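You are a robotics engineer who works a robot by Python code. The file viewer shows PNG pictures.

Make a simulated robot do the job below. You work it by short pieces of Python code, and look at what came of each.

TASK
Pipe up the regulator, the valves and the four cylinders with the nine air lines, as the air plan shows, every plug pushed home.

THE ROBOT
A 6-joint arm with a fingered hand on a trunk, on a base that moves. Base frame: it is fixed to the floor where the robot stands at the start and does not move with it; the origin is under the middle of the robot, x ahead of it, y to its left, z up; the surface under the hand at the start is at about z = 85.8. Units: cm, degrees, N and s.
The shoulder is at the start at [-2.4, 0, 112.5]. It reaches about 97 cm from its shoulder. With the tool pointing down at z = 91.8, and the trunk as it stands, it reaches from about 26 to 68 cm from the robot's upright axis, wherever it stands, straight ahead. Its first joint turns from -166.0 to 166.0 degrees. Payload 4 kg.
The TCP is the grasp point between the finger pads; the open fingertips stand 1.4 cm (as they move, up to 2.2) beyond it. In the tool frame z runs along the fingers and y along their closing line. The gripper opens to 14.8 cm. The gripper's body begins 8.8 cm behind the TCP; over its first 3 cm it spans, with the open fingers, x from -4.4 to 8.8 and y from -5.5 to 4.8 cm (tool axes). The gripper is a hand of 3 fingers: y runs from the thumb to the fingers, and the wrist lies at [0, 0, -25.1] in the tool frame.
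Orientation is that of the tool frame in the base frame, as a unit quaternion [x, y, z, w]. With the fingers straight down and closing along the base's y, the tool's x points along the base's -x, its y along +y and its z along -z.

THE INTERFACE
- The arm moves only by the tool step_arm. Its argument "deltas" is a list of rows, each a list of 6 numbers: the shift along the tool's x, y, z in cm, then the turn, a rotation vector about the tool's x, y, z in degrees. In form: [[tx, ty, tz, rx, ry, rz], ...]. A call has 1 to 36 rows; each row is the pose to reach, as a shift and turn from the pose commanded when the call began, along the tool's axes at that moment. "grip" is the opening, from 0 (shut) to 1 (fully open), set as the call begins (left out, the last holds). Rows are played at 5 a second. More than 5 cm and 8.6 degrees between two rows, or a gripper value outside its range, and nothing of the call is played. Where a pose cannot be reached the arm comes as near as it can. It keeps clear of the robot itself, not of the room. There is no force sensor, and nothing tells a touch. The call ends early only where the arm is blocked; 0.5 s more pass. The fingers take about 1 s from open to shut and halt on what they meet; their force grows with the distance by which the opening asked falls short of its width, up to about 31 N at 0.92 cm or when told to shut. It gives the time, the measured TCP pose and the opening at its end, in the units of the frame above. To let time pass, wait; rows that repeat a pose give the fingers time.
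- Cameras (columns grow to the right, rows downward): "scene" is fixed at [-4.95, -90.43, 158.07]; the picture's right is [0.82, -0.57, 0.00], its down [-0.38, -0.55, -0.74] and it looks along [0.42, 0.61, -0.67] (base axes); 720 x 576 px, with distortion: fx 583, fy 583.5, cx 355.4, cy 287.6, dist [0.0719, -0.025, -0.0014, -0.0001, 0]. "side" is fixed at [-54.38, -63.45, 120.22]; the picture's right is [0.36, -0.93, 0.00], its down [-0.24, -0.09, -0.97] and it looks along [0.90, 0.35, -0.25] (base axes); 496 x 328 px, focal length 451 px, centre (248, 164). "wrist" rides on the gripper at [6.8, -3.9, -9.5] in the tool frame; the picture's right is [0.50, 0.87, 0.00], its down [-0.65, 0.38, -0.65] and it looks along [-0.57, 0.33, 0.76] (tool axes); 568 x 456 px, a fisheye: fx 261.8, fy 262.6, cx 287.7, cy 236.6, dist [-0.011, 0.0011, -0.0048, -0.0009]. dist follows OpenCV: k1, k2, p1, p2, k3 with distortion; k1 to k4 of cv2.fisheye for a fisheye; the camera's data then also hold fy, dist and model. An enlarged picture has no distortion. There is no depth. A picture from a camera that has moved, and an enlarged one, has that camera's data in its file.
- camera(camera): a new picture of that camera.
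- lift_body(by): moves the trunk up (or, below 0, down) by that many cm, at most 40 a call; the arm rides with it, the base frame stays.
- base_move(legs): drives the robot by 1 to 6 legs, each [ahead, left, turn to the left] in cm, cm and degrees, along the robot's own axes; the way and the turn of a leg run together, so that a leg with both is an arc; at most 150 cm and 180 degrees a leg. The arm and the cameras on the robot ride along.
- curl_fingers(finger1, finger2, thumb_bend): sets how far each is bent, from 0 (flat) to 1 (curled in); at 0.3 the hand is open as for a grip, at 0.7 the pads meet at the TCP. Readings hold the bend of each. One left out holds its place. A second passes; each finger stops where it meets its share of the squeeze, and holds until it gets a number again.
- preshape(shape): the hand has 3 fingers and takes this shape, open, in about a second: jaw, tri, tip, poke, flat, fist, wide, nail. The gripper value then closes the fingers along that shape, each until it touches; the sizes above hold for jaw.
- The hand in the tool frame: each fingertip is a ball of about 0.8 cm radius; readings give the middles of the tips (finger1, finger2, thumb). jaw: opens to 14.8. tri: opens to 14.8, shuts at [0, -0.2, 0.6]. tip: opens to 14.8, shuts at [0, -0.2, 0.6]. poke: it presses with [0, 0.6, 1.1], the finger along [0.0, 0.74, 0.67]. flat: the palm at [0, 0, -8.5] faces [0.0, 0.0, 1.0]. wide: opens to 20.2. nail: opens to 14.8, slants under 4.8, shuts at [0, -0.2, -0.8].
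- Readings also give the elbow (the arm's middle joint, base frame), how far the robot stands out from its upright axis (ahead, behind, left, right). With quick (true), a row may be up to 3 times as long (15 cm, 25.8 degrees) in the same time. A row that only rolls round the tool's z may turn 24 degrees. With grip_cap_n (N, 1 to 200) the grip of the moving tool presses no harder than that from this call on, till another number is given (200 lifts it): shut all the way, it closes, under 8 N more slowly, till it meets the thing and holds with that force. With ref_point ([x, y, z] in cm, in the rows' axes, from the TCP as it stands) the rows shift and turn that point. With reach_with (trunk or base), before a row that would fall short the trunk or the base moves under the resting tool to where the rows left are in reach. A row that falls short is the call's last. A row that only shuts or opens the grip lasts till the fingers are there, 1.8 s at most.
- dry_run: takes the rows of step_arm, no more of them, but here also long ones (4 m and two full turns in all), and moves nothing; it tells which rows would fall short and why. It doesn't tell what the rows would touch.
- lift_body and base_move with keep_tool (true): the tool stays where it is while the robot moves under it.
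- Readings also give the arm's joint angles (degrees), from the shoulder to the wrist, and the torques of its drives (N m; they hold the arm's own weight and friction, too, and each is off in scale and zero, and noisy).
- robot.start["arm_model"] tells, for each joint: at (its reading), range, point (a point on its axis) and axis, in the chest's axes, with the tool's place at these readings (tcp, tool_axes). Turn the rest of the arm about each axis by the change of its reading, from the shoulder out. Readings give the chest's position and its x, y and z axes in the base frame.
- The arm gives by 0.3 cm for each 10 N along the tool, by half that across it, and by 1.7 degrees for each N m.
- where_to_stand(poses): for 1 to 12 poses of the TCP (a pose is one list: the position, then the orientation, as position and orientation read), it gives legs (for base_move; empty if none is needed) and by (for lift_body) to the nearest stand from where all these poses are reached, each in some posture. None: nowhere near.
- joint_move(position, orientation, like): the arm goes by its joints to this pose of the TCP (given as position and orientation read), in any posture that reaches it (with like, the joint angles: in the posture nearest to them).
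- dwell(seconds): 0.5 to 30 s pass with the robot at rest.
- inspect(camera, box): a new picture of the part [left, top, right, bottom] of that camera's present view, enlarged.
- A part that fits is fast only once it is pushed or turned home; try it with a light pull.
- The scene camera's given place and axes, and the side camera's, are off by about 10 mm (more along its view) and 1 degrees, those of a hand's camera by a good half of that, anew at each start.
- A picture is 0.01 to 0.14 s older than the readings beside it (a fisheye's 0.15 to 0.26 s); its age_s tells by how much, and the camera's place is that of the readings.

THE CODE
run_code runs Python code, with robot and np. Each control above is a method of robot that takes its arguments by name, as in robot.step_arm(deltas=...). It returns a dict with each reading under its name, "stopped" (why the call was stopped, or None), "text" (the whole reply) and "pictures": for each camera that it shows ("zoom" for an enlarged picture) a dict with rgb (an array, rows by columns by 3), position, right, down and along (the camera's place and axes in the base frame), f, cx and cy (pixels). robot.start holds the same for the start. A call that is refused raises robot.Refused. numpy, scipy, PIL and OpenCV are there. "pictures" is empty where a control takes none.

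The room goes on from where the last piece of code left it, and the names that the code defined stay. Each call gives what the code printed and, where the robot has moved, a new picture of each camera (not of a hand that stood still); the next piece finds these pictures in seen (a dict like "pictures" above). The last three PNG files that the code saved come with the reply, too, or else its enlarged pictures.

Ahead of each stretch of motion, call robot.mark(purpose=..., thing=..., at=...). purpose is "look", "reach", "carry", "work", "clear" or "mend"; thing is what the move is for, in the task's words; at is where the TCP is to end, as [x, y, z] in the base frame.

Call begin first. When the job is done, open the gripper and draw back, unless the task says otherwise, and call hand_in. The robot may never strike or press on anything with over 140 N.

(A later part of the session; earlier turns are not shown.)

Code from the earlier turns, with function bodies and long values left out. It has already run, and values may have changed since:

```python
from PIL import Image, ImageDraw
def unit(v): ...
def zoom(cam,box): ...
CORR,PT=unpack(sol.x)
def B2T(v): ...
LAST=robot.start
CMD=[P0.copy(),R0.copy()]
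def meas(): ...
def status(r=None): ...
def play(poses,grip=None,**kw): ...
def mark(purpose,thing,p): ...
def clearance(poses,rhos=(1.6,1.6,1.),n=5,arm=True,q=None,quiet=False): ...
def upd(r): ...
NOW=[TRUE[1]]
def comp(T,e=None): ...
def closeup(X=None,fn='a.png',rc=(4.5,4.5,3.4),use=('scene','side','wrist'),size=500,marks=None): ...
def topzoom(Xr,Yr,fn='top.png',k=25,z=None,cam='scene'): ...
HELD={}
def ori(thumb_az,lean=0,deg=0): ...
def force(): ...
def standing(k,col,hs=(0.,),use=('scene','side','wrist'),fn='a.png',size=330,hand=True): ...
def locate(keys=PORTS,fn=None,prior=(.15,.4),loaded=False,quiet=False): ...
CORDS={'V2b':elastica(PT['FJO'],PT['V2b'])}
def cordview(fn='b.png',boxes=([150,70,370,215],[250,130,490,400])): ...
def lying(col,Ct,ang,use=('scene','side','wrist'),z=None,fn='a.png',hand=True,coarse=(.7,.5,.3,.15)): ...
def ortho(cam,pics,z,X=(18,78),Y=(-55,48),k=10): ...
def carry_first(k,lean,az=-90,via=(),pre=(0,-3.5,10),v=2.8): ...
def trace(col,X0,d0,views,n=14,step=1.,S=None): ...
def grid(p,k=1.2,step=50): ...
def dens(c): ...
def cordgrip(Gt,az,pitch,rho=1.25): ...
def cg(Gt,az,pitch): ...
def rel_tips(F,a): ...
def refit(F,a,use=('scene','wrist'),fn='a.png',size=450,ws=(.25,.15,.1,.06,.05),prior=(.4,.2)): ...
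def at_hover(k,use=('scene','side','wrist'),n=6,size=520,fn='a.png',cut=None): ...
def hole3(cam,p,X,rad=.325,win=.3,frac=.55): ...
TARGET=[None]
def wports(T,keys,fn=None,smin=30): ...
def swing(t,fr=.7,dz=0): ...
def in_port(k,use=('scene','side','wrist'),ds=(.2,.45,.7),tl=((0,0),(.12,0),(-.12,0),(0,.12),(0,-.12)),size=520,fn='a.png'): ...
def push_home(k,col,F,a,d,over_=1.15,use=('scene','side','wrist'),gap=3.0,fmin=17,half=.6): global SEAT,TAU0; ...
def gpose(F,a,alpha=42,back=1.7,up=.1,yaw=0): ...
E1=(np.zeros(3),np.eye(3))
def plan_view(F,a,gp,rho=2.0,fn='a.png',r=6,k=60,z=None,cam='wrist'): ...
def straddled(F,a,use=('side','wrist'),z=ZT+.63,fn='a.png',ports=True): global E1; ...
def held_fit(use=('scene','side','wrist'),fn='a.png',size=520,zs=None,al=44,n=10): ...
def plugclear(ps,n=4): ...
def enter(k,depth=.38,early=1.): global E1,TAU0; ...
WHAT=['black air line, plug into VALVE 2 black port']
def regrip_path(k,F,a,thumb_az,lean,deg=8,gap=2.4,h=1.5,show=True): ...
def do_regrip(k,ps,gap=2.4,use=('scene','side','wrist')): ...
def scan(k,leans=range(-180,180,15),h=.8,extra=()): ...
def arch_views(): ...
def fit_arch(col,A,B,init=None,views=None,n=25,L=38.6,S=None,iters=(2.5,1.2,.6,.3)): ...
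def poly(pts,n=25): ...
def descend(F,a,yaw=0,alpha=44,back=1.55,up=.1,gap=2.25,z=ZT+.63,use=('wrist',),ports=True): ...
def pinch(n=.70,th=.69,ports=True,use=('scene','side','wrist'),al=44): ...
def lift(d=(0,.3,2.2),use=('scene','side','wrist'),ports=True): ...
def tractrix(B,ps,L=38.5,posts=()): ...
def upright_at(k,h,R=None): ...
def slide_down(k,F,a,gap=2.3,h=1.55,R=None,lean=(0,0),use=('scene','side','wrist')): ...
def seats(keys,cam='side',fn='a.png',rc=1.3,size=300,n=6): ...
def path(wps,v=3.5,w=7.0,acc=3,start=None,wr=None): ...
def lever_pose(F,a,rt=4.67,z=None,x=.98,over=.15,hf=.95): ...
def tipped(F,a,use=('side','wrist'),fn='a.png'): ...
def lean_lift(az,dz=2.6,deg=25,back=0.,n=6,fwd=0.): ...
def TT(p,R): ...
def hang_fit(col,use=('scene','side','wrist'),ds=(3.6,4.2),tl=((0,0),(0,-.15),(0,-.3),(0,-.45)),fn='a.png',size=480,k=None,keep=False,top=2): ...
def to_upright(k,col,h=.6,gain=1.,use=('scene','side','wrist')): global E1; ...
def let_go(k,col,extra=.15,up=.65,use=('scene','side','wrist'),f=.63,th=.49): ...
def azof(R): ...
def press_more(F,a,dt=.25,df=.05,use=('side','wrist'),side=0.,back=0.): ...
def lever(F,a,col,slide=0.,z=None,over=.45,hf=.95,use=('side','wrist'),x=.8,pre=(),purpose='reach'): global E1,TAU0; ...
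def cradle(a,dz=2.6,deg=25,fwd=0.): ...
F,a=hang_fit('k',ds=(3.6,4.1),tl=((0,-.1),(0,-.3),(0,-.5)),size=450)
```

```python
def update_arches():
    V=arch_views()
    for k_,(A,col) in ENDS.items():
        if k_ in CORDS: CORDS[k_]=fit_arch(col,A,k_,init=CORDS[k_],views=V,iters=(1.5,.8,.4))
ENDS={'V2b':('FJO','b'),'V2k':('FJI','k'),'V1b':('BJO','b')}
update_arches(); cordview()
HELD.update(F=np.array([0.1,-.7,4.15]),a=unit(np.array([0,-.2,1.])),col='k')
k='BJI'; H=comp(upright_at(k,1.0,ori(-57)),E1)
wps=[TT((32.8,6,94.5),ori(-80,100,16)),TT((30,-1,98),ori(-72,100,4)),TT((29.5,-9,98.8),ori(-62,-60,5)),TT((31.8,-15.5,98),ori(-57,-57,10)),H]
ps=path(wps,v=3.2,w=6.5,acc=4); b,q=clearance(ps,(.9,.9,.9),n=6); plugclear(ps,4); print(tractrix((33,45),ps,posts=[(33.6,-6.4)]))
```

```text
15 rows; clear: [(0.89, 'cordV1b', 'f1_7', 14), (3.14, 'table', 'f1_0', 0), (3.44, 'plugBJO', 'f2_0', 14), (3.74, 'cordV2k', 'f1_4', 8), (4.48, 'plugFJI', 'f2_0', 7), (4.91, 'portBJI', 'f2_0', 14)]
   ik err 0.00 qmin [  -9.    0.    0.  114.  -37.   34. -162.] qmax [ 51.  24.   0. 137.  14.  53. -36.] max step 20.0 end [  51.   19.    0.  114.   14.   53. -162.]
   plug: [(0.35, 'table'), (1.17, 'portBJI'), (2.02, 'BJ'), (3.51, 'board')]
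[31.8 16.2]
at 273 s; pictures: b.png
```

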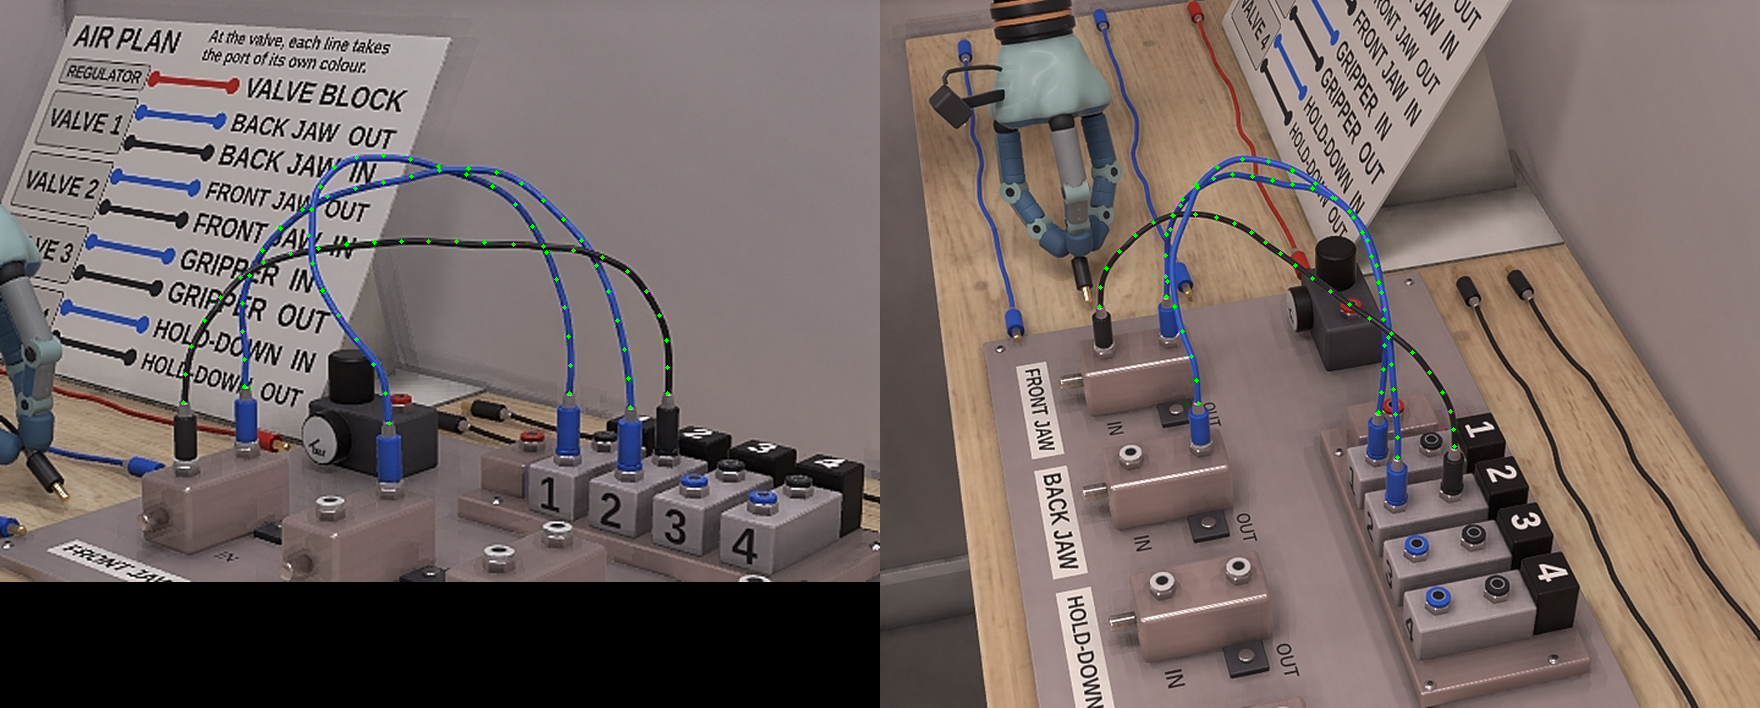

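```python
H=comp(upright_at(k,1.0,ori(-63)),E1)
wps=[TT((33.2,6,94.5),ori(-80,100,16)),TT((31,-1,97.5),ori(-74,100,4)),TT((30.4,-9,98.3),ori(-66,-63,5)),TT((32.2,-15.5,97.8),ori(-63,-63,10)),H]
ps=path(wps,v=3.0,w=6.5,acc=4); b,q=clearance(ps,(.9,.9,.9),n=4)
WHAT[0]='first plug of a black line, into BACK JAW IN'; mark('carry',WHAT[0],H[0])
r=play(ps+[H]*3,grip=0,grip_cap_n=7.5); status(); TARGET[0]=k; locate()
F,a=hang_fit('k',k=k,ds=(3.6,4.1),tl=((0,0),(0,-.15),(0,-.3),(0,-.45)))
```

```text
15 rows; clear: [(0.81, 'cordV1b', 'f1_7', 14), (2.62, 'cordV2k', 'f1_3', 8), (3.14, 'table', 'f1_0', 0), (3.5, 'plugFJI', 'f2_0', 7)]
   ik err 0.00 qmin [  -9.    2.    0.  114.  -37.   34. -157.] qmax [ 51.  24.   0. 135.  15.  53. -36.] max step 18.0 end [  51.   19.    0.  114.   15.   53. -157.]
t 276.2 stopped None TCP(table) [ 34.52 -17.64  97.11] err [ 0.03 -0.02 -0.3 ] [ 0.27 -0.1   0.16] gap 0.02 bend [0.7, 0.68, 0.7]
   tips [[0.62, 0.45, 0.81], [-0.67, 0.45, 0.91], [-0.02, -0.46, 0.79]] q [51.2, 19.3, 0.0, 114.4, 15.3, 52.5, -158.0] tau [0.92, -15.41, -0.03, -3.93, 0.11, 0.11, -0.08]
   target hole 0.55 [279.2 305.9] [290.8 324.7]
located by 6 ports: true-cmd [-0.07  0.05 -0.1 ] [-0.21 -0.03  0.2 ] res 4.6
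  179 [49, 25, 0, 62, 32, 3, 39, 18, 0] tip [-0.28 -0.29  0.57] axis [-0.027 -0.149 -0.989] F [ 0.4  -0.83  4.55] [ 0.09 -0.31  0.95]
  178 [51, 25, 0, 62, 32, 6, 39, 18, 0] tip [-0.28 -0.28  0.55] axis [-0.024 -0.145 -0.989] F [ 0.39 -0.83  4.58] [ 0.08 -0.31  0.95]
at 276 s; pictures: scene, wrist, side, a.png
```

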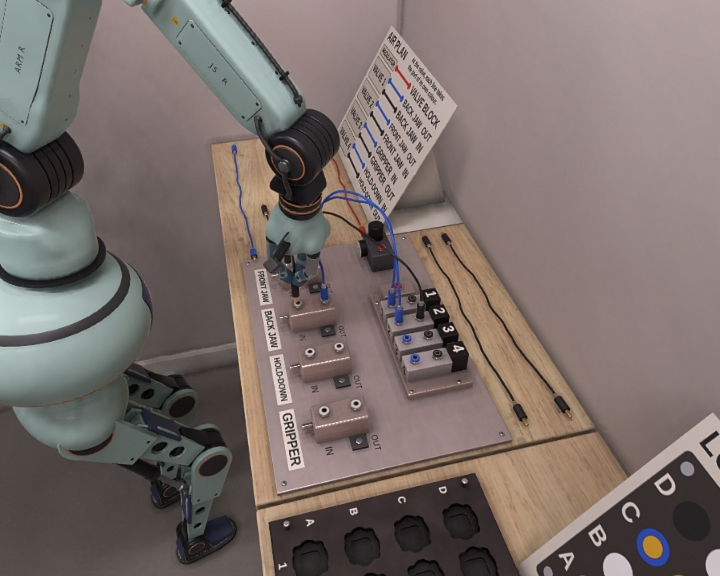

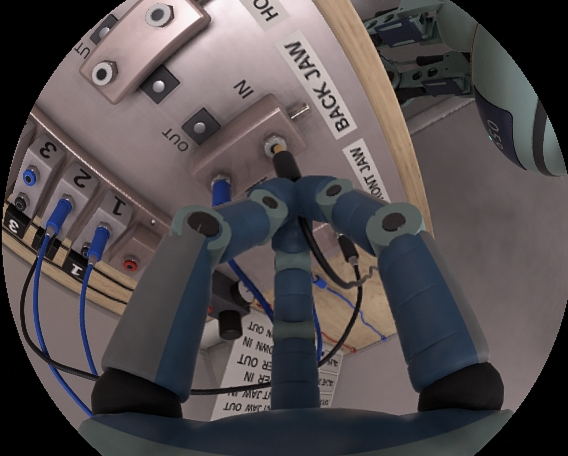

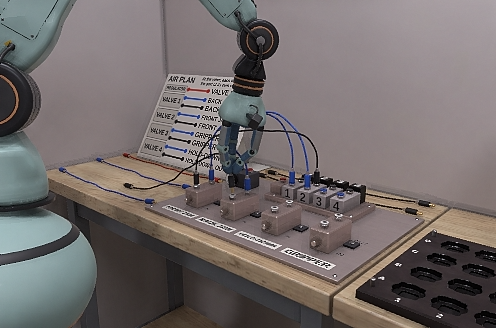

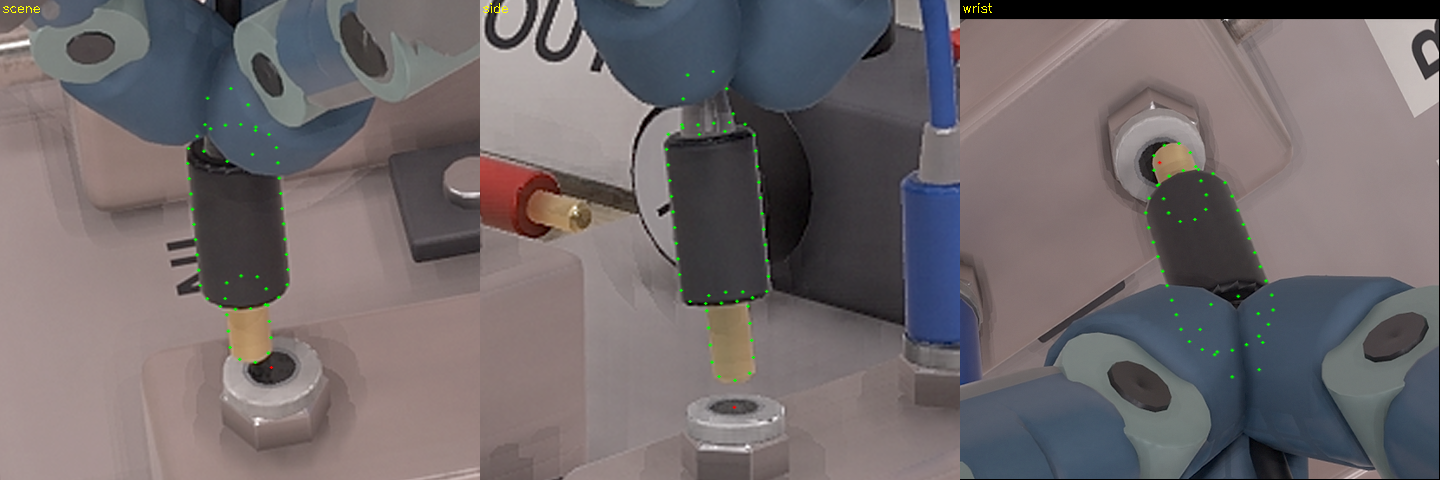

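```python
F,a=to_upright(k,'k',h=.5)
```

```text
4 rows; clear: [(0.9, 'cordV1b', 'f1_6', 0), (3.41, 'plugBJO', 'f2_0', 3), (4.77, 'portBJI', 'f2_0', 3), (5.58, 'BJ', 'f2_0', 3)]
   ik err 0.00 qmin [  52.   19.    0.  111.   16.   54. -167.] qmax [  56.   22.    0.  114.   22.   59. -159.] max step 4.0 end [  56.   22.    0.  111.   22.   59. -167.]
   target hole 0.70 [286.7 302.4] [286.6 303.5]
located by 5 ports: true-cmd [-0.05  0.14 -0.03] [ 0.04 -0.17  0.26] res 0.3
  188 [43, 23, 0, 62, 30, 2, 39, 18, 0] tip [0.02 0.06 0.59] axis [ 0.001 -0.002 -1.   ] F [ 0.42 -0.84  4.52] [ 0.09 -0.32  0.94]
  184 [43, 22, 0, 62, 30, 1, 39, 18, 0] tip [0.02 0.05 0.6 ] axis [-0.    -0.014 -1.   ] F [ 0.42 -0.84  4.51] [ 0.1  -0.33  0.94]
at 278 s; pictures: scene, wrist, side, a.png
```

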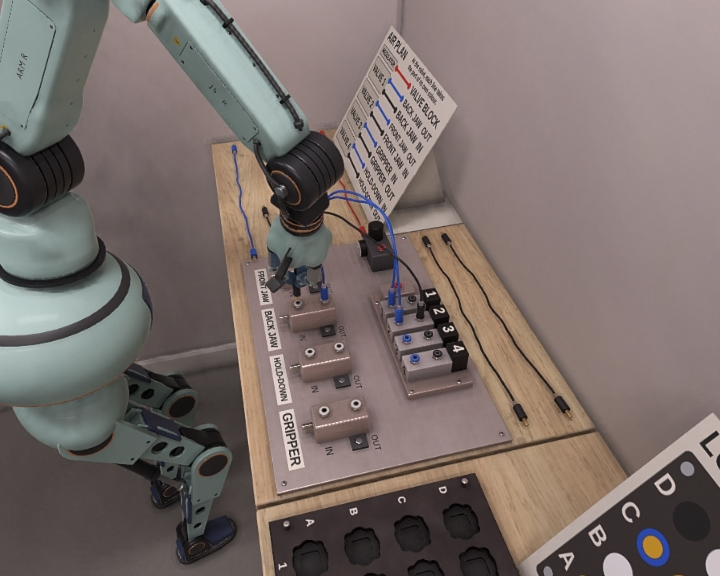

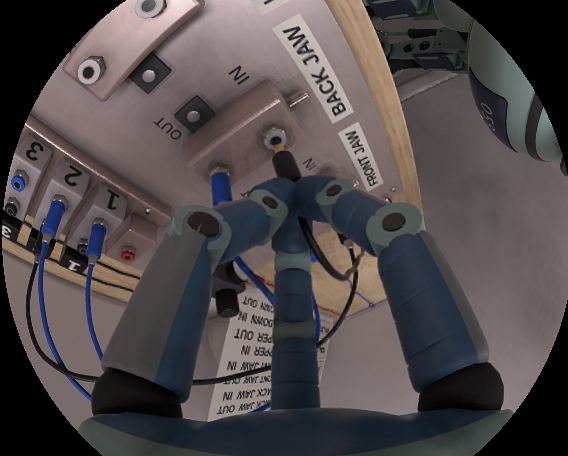

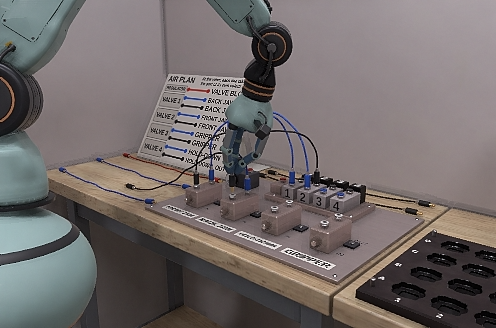

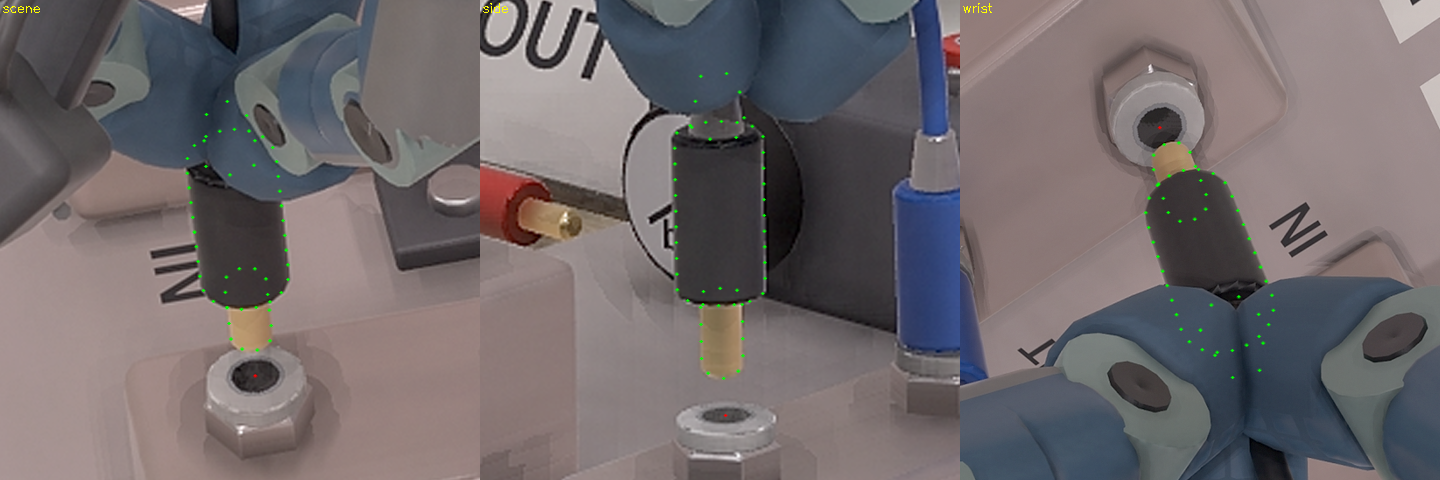

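```python
def insert(k,col,use=('scene','side','wrist'),depth=.55,extra=.95):
    enter(k,depth=depth); F,a=in_port(k,use=use,ds=(.1,.35,.55),tl=((0,0),(.1,0),(-.1,0)),fn='b.png'); tip=F+a*1.19-PT[k]
    if not(tip[2]<-.22 and np.linalg.norm(tip[:2])<.12 and a[2]<-.99): print('NOT IN'); return F,a
    hf=F[2]-PT[k][2]; p0,R=CMD[0].copy(),CMD[1].copy(); tot=hf+extra; n=5
    ps=[(p0-[0,0,tot*(i+1)/n],R) for i in range(n)]; mark('work',WHAT[0],ps[-1][0])
    play(ps+ps[-1:]*2,grip=0,grip_cap_n=200); status(); print('push',force()); locate(loaded=True,quiet=True); return standing(k,col,(0.,.3,.6),use,size=500)
F,a=insert(k,'k')
```

```text
tips [[0.62, 0.45, 0.81], [-0.67, 0.45, 0.91], [-0.04, -0.42, 0.83]] force [-0.1  0.2  2.7]
  127 [39, 4, 0, 61, 13, 0, 37, 0, 0] tip-port [-0.01 -0.01 -0.33] axis [ 0.001  0.011 -1.   ]
  126 [39, 4, 0, 61, 13, 0, 37, 0, 0] tip-port [-0.01 -0.02 -0.33] axis [ 0.001  0.01  -1.   ]
  125 [38, 4, 0, 61, 13, 0, 37, 0, 0] tip-port [-0.01 -0.02 -0.33] axis [ 0.001  0.007 -1.   ]
t 280.7 stopped None TCP(table) [ 34.53 -18.35  95.18] err [-0.06 -0.06  0.81] [ 0.17 -0.47  0.18] gap 0.02 bend [0.7, 0.7, 0.7]
   tips [[0.6, 0.3, 0.81], [-0.5, 0.44, 0.75], [0.01, -0.24, 0.71]] q [55.8, 25.1, 0.0, 111.7, 23.6, 56.0, -169.4] tau [-0.69, -6.6, -0.35, 0.57, -0.18, -1.31, 0.0]
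push [-1.3 -1.8 23.4]
BJI face - port [ 0.02  0.03 -0.07] axis [ 0. -0. -1.] [35, 0, 0, 58, 0, 0, 33, 0, 0] score 108
at 281 s; pictures: scene, wrist, side, b.png, a.png
```

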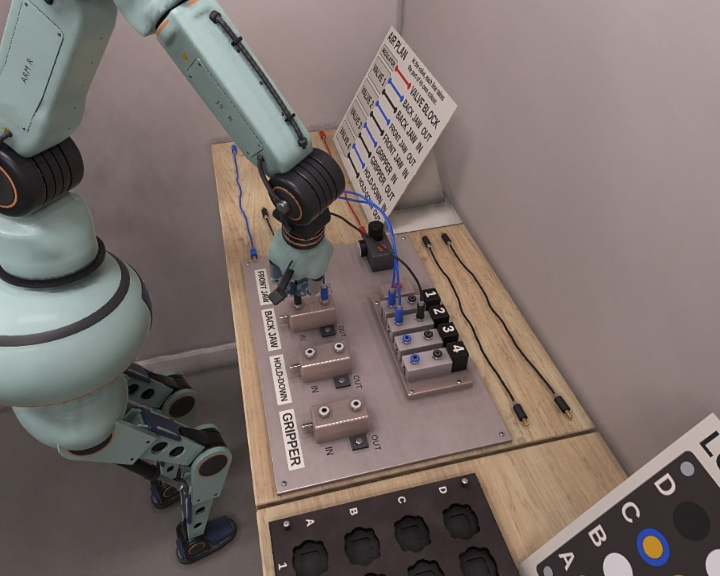

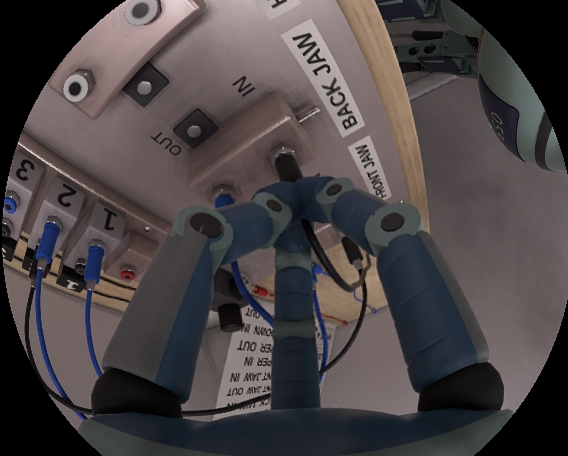

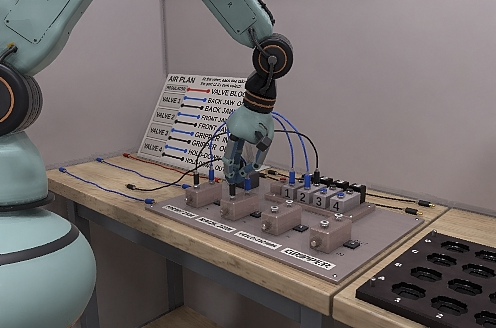

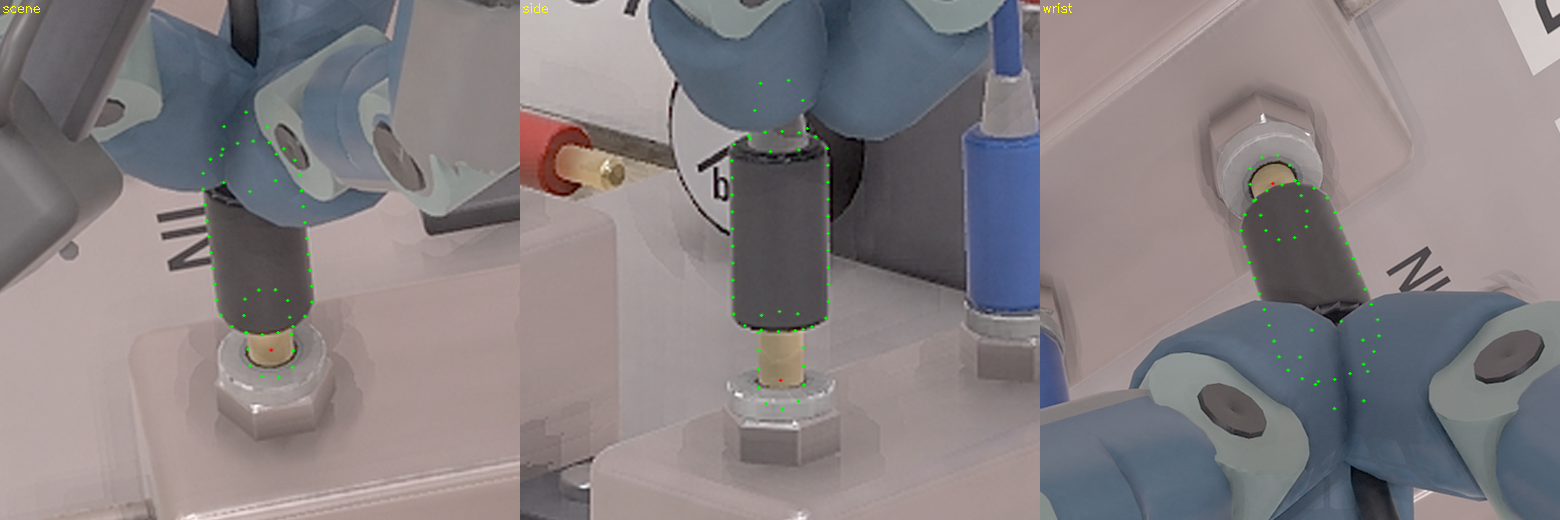

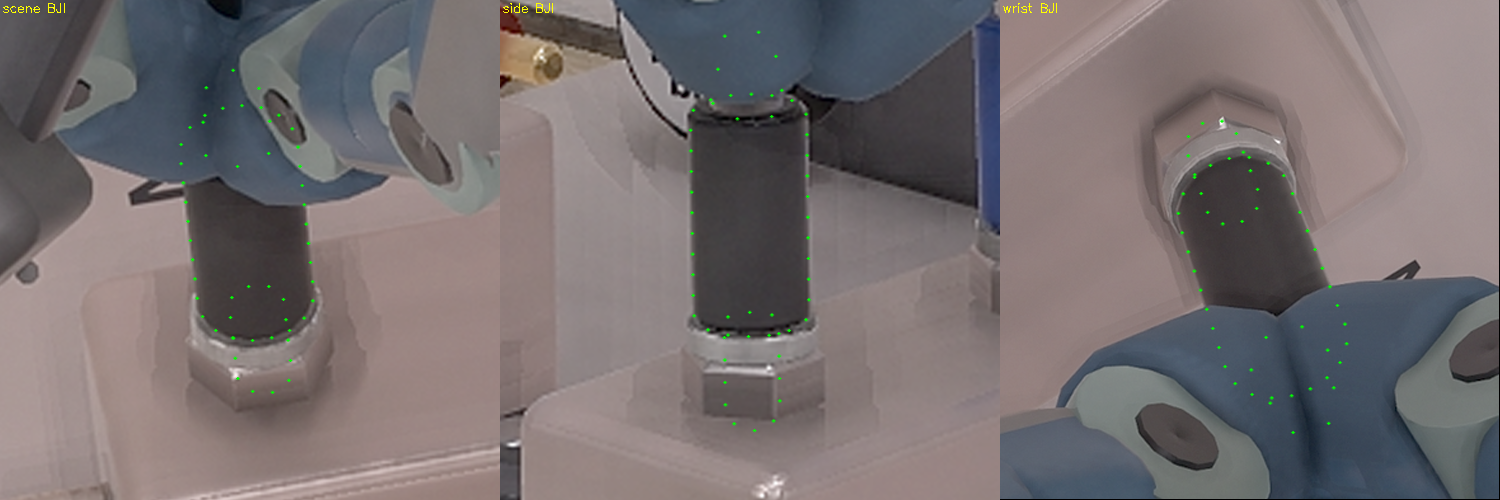

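```python
F,a=let_go('BJI','k',extra=0,up=.8); topzoom((23,50),(-8,26),fn='b.png',k=34)
p=zoom('side',[110,130,270,230]); Image.fromarray(p['rgb']).resize((1280,800),Image.BICUBIC).save('c.png')
```

```text
[[1.75, 1.18, 0.52], [-1.74, 1.0, 0.6], [-0.04, -4.72, 0.6]]
BJI face - port [-0.02  0.03 -0.01] axis [ 0.     0.003 -1.   ] [61, 0, 2, 60, 0, 8, 62, 0, 7] score 143
at 283 s; pictures: scene, wrist, side, a.png, b.png, c.png
```

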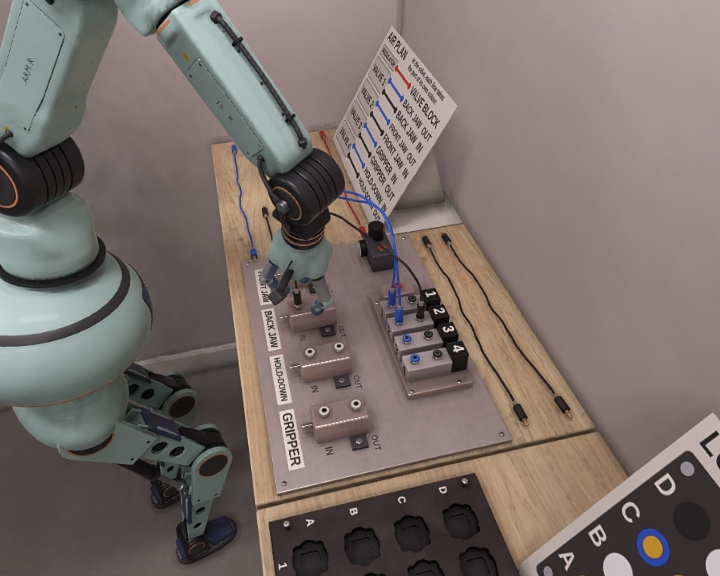

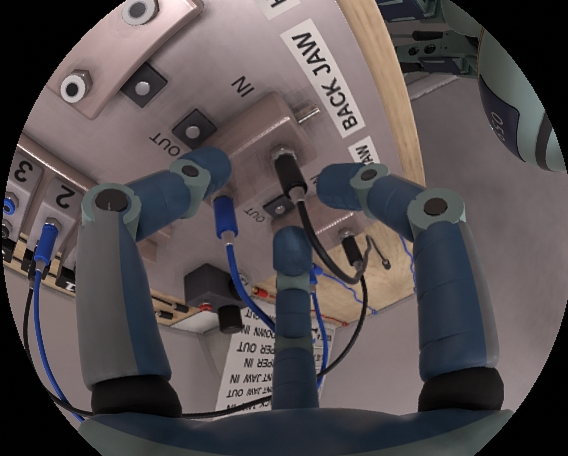

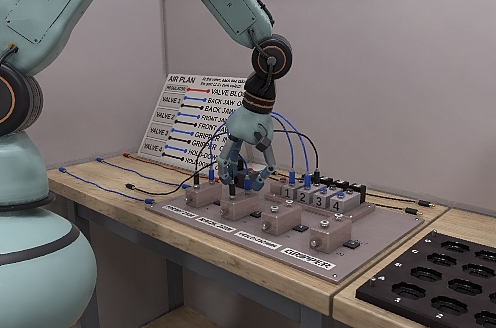

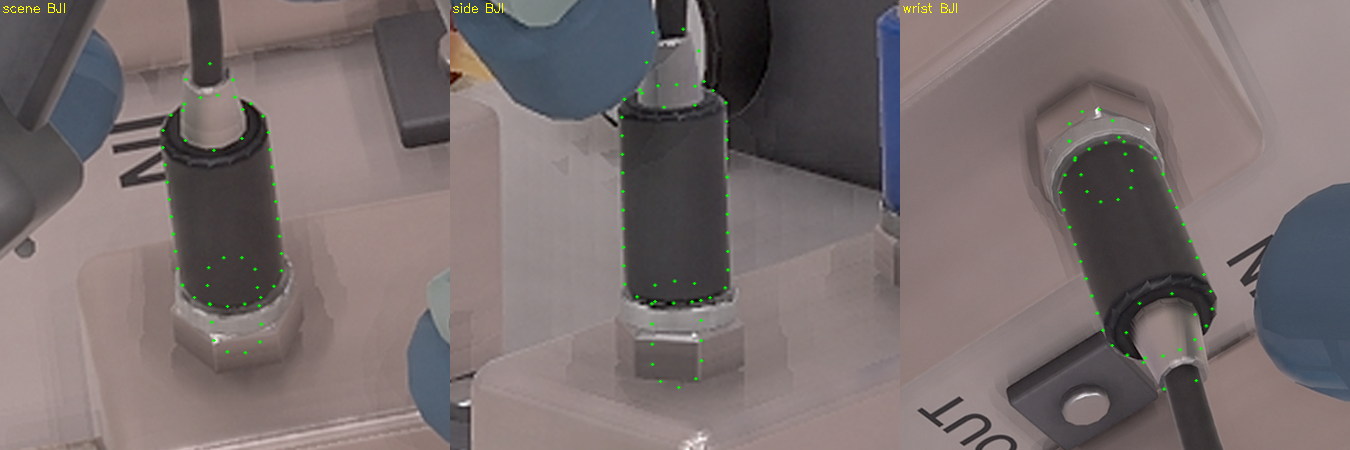

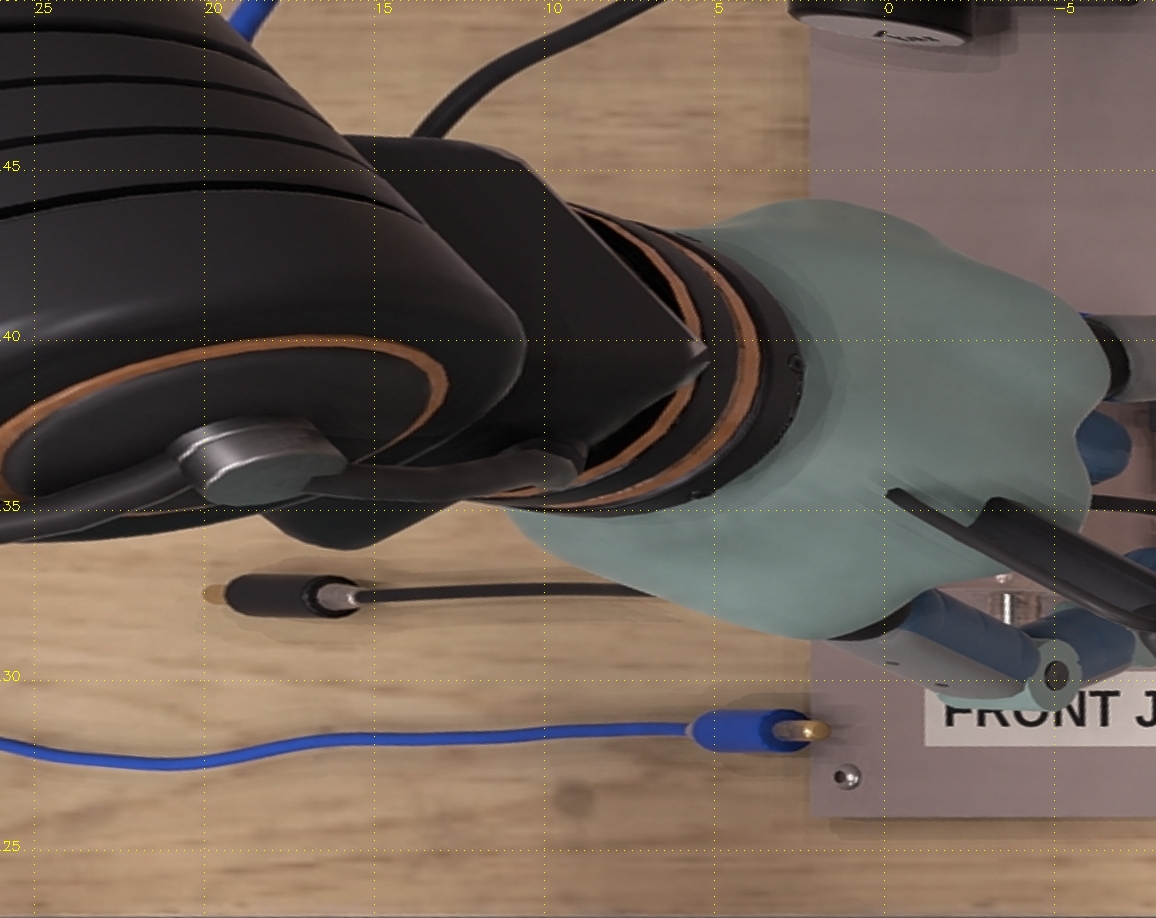

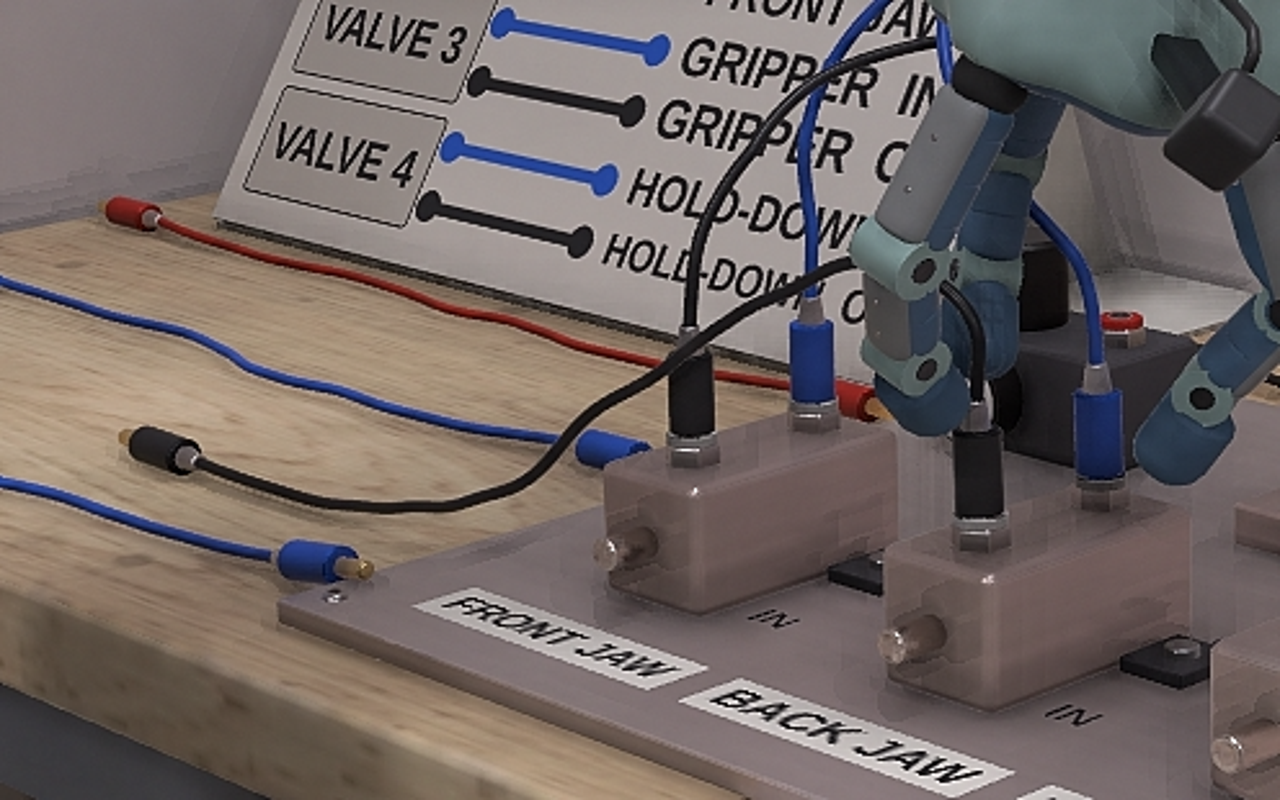

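```python
Fk,ak=lying('k',(32.5,17.7),90,use=('scene','side'),hand=False,fn='b.png',coarse=(.4,.25,.15))
def hover_of(F,a,h=2.0,z=None): p,R=lever_pose(F,a,rt=4.7,z=z,x=.8,over=.35,hf=.95); return (p+[0,0,h+.35],R)
Hh=hover_of(Fk,ak)
CORDS['tmp']=poly([(34.25,-17.6,94),(34.2,-16.5,96.5),(33.8,-13,97.5),(33.3,-6.4,93.5),(32.8,1,88.5),(32.6,8,86),(32.5,15,85.7)])
wps=[TT((35,-20.3,98.5),CMD[1]),TT((33,-20,102.5),ori(-80,-63,10)),TT((30,-11,104),ori(-135)),TT((30,2,101),ori(-190)),TT((32,12,94),ori(-248)),Hh]
ps=path(wps,v=4.5,w=8.3,acc=3); b,q=clearance(ps,(2.05,2.1,4.7),n=7)
```

```text
front [32.5  18.49 85.77] dir 89.4 [59, 16, 1, 59, 16, 0] score 134
30 rows; clear: [(0.4, 'cordV1b', 'f1_6', 0), (0.59, 'cordtmp', 'f1_0', 0), (0.95, 'plugBJI', 'f0_0', 0), (2.24, 'plugBJO', 'f1_1', 0), (2.48, 'table', 'f1_0', 29), (3.62, 'BJ', 'f2_0', 0), (3.75, 'portBJI', 'f0_0', 0)]
   ik err 0.00 qmin [  -2.   -4.    0.  108.    0.   23. -168.] qmax [ 57.  25.   0. 134.  23.  61. 110.] max step 13.0 end [ -2.  19.   0. 129.   4.  23. 110.]
at 283 s; pictures: b.png
```

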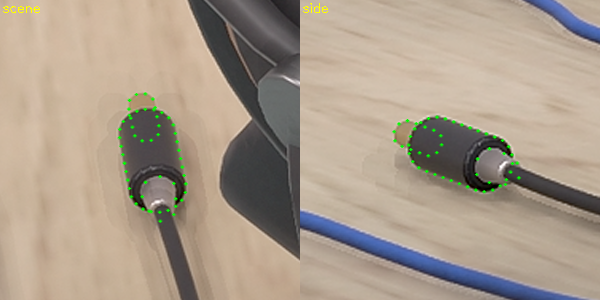

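```python
WHAT[0]='second plug of the black line from BACK JAW IN'; mark('reach',WHAT[0],Hh[0])
r=play(ps+[Hh]*2); status(); TARGET[0]=None; locate()
Fk,ak=lying('k',B2T(Fk-ak*1.2)[:2],89.4,fn='a.png',coarse=(.2,.15)); rel_tips(Fk,ak)
```

```text
t 289.3 stopped None TCP(table) [32.7  14.57 89.02] err [ 0.24 -0.01 -0.01] [ 0.35 -0.04  0.08] gap 4.55 bend [0.63, 0.63, 0.49]
   tips [[1.75, 1.18, 0.52], [-1.74, 1.0, 0.6], [-0.04, -4.72, 0.6]] q [-1.4, 19.4, 0.0, 129.4, 4.6, 22.8, 108.9] tau [-0.6, -15.11, -0.16, -2.17, 0.06, -0.09, -0.11]
located by 1 ports: true-cmd [ 0.05  0.08 -0.04] [ 0.15 -0.18 -0.01] res 0.0
front [32.52 18.6  85.73] dir 88.5 [59, 16, 1, 37, 15, 0, 63, 32, 14] score 146
tips along [-5.11 -4.98  0.76] side [ 1.86 -1.63 -0.02] up [2.66 2.57 2.83] z [88.43 88.35 88.56]
at 289 s; pictures: scene, wrist, side, a.png
```

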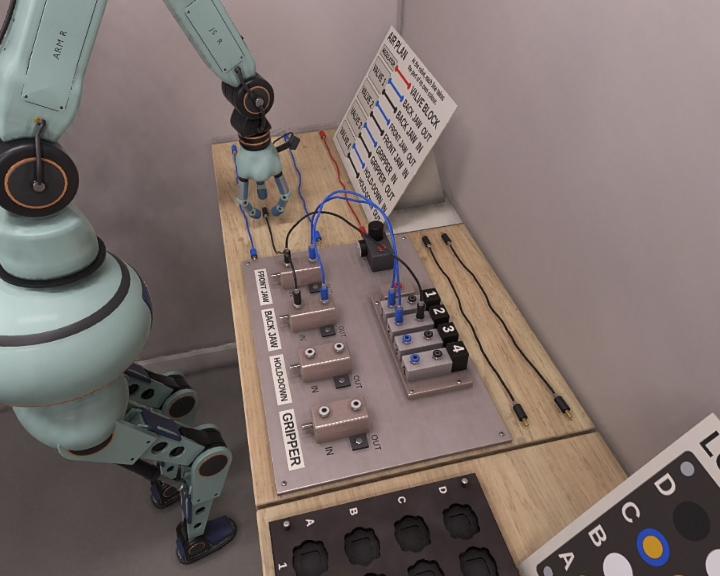

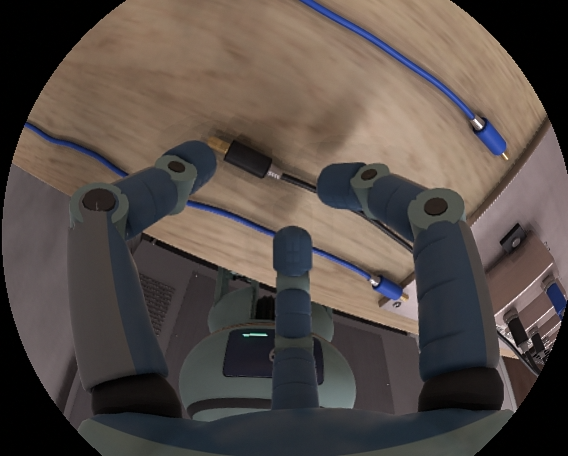

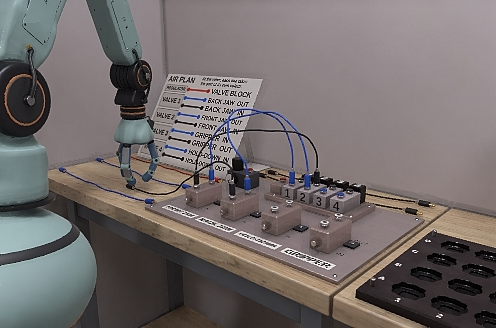

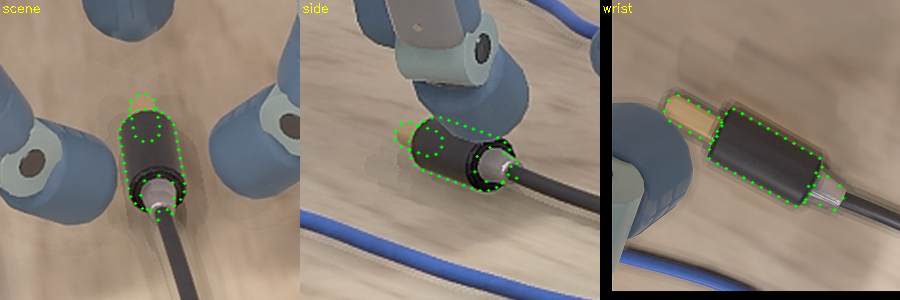

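```python
F,a=lever(Fk,ak,'k',over=.38,use=('scene','side','wrist'))
Image.open('a.png').save('b.png')
if -a[2]>np.sin(np.radians(12)): cradle(a,dz=2.8,deg=25)
```

```text
force [ 0.1 -0.2  1.6] [[1.75, 1.18, 0.52], [-1.74, 1.0, 0.6], [-0.02, -4.61, 0.68]]
  81 [63, 0, 0, 6, 0, 0, 64, 5, 10] [32.42 18.21 85.56] pitch 16.6
tips along [-4.72 -4.6   0.79] side [ 1.98 -1.52  0.08] up [-0.66 -0.7   0.98] z [86.28 86.2  86.27]
[[0.83, 0.44, 0.62], [-0.94, 0.51, 0.58], [-0.02, -4.61, 0.68]]
6 rows; clear: [(-0.05, 'cordtmp', 'f0_0', 0), (0.49, 'table', 'f0_0', 0), (10.15, 'board', 'f0_8', 4), (10.5, 'cordV2b', 'forearm', 5)]
   ik err 0.00 qmin [ -2.  20.   0. 129.   4.  19.  35.] qmax [ 14.  22.   0. 135.  68.  30. 111.] max step 24.0 end [ 14.  20.   0. 135.  68.  30.  35.]
[[0.83, 0.44, 0.62], [-0.94, 0.51, 0.58], [-0.02, -4.72, 0.6]] [14.1, 20.0, 0.0, 135.5, 67.7, 30.3, 35.1]
at 295 s; pictures: scene, wrist, side, b.png, a.png
```

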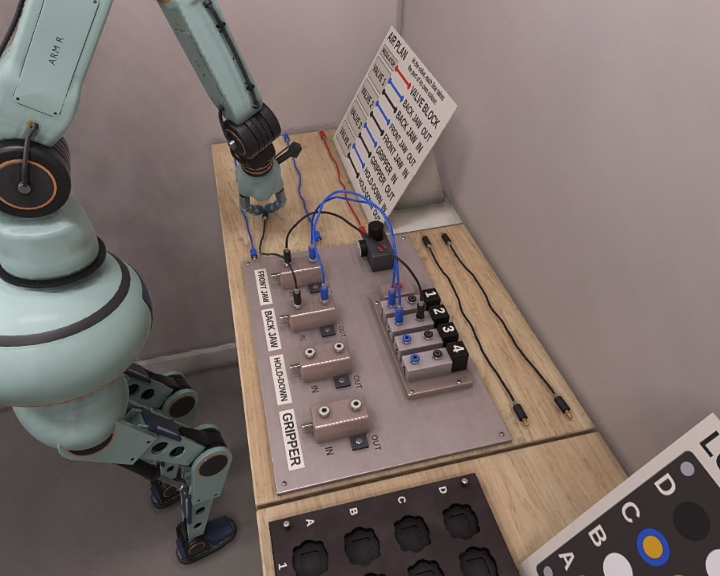

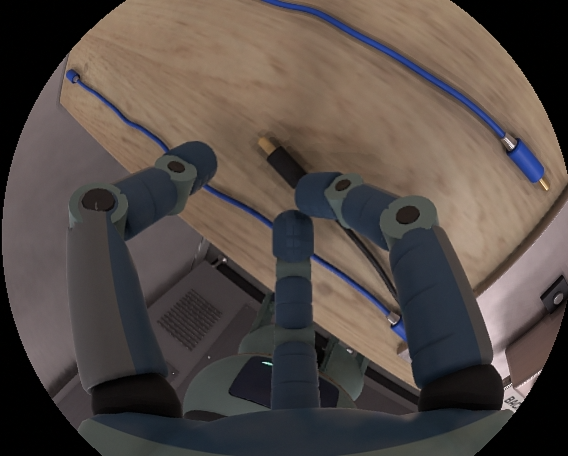

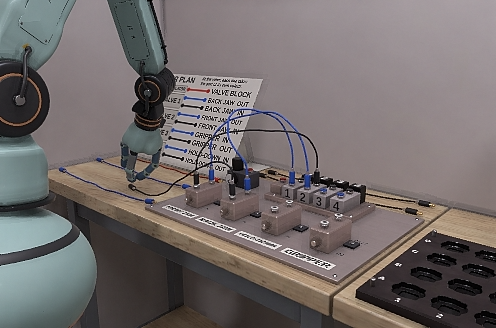

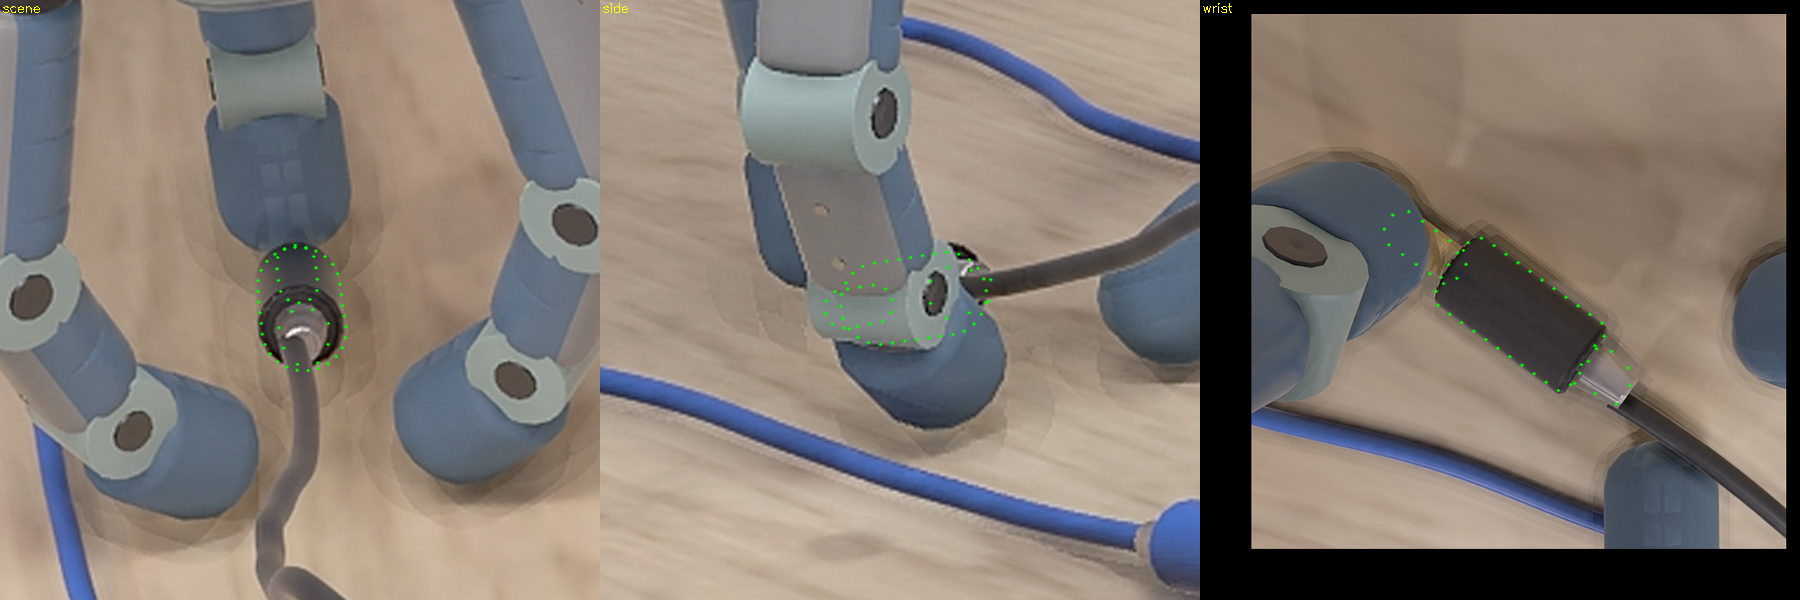

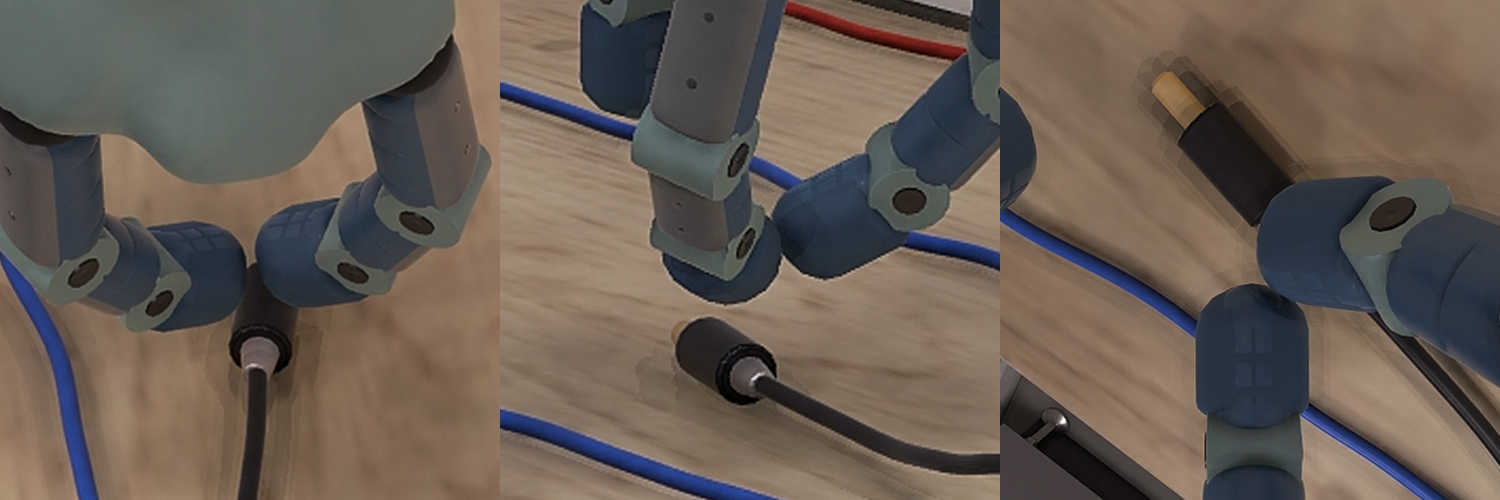

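```python
Fold=F.copy(); locate(quiet=True)
Fk,ak=lying('k',(32.4,17.0),88,fn='a.png',coarse=(.5,.3,.2,.15)); print('tipped face was',B2T(Fold).round(2),B2T(a).round(2))
p=zoom('side',[110,150,230,230]); Image.fromarray(p['rgb']).resize((1200,800),Image.BICUBIC).save('c.png')
```

```text
front [32.81 17.99 85.75] dir 75.9 [34, 0, 1, 58, 9, 0, 57, 29, 0] score 81
tipped face was [32.42 18.21 85.56] [ 0.05  0.96 -0.29]
at 295 s; pictures: a.png, c.png
```

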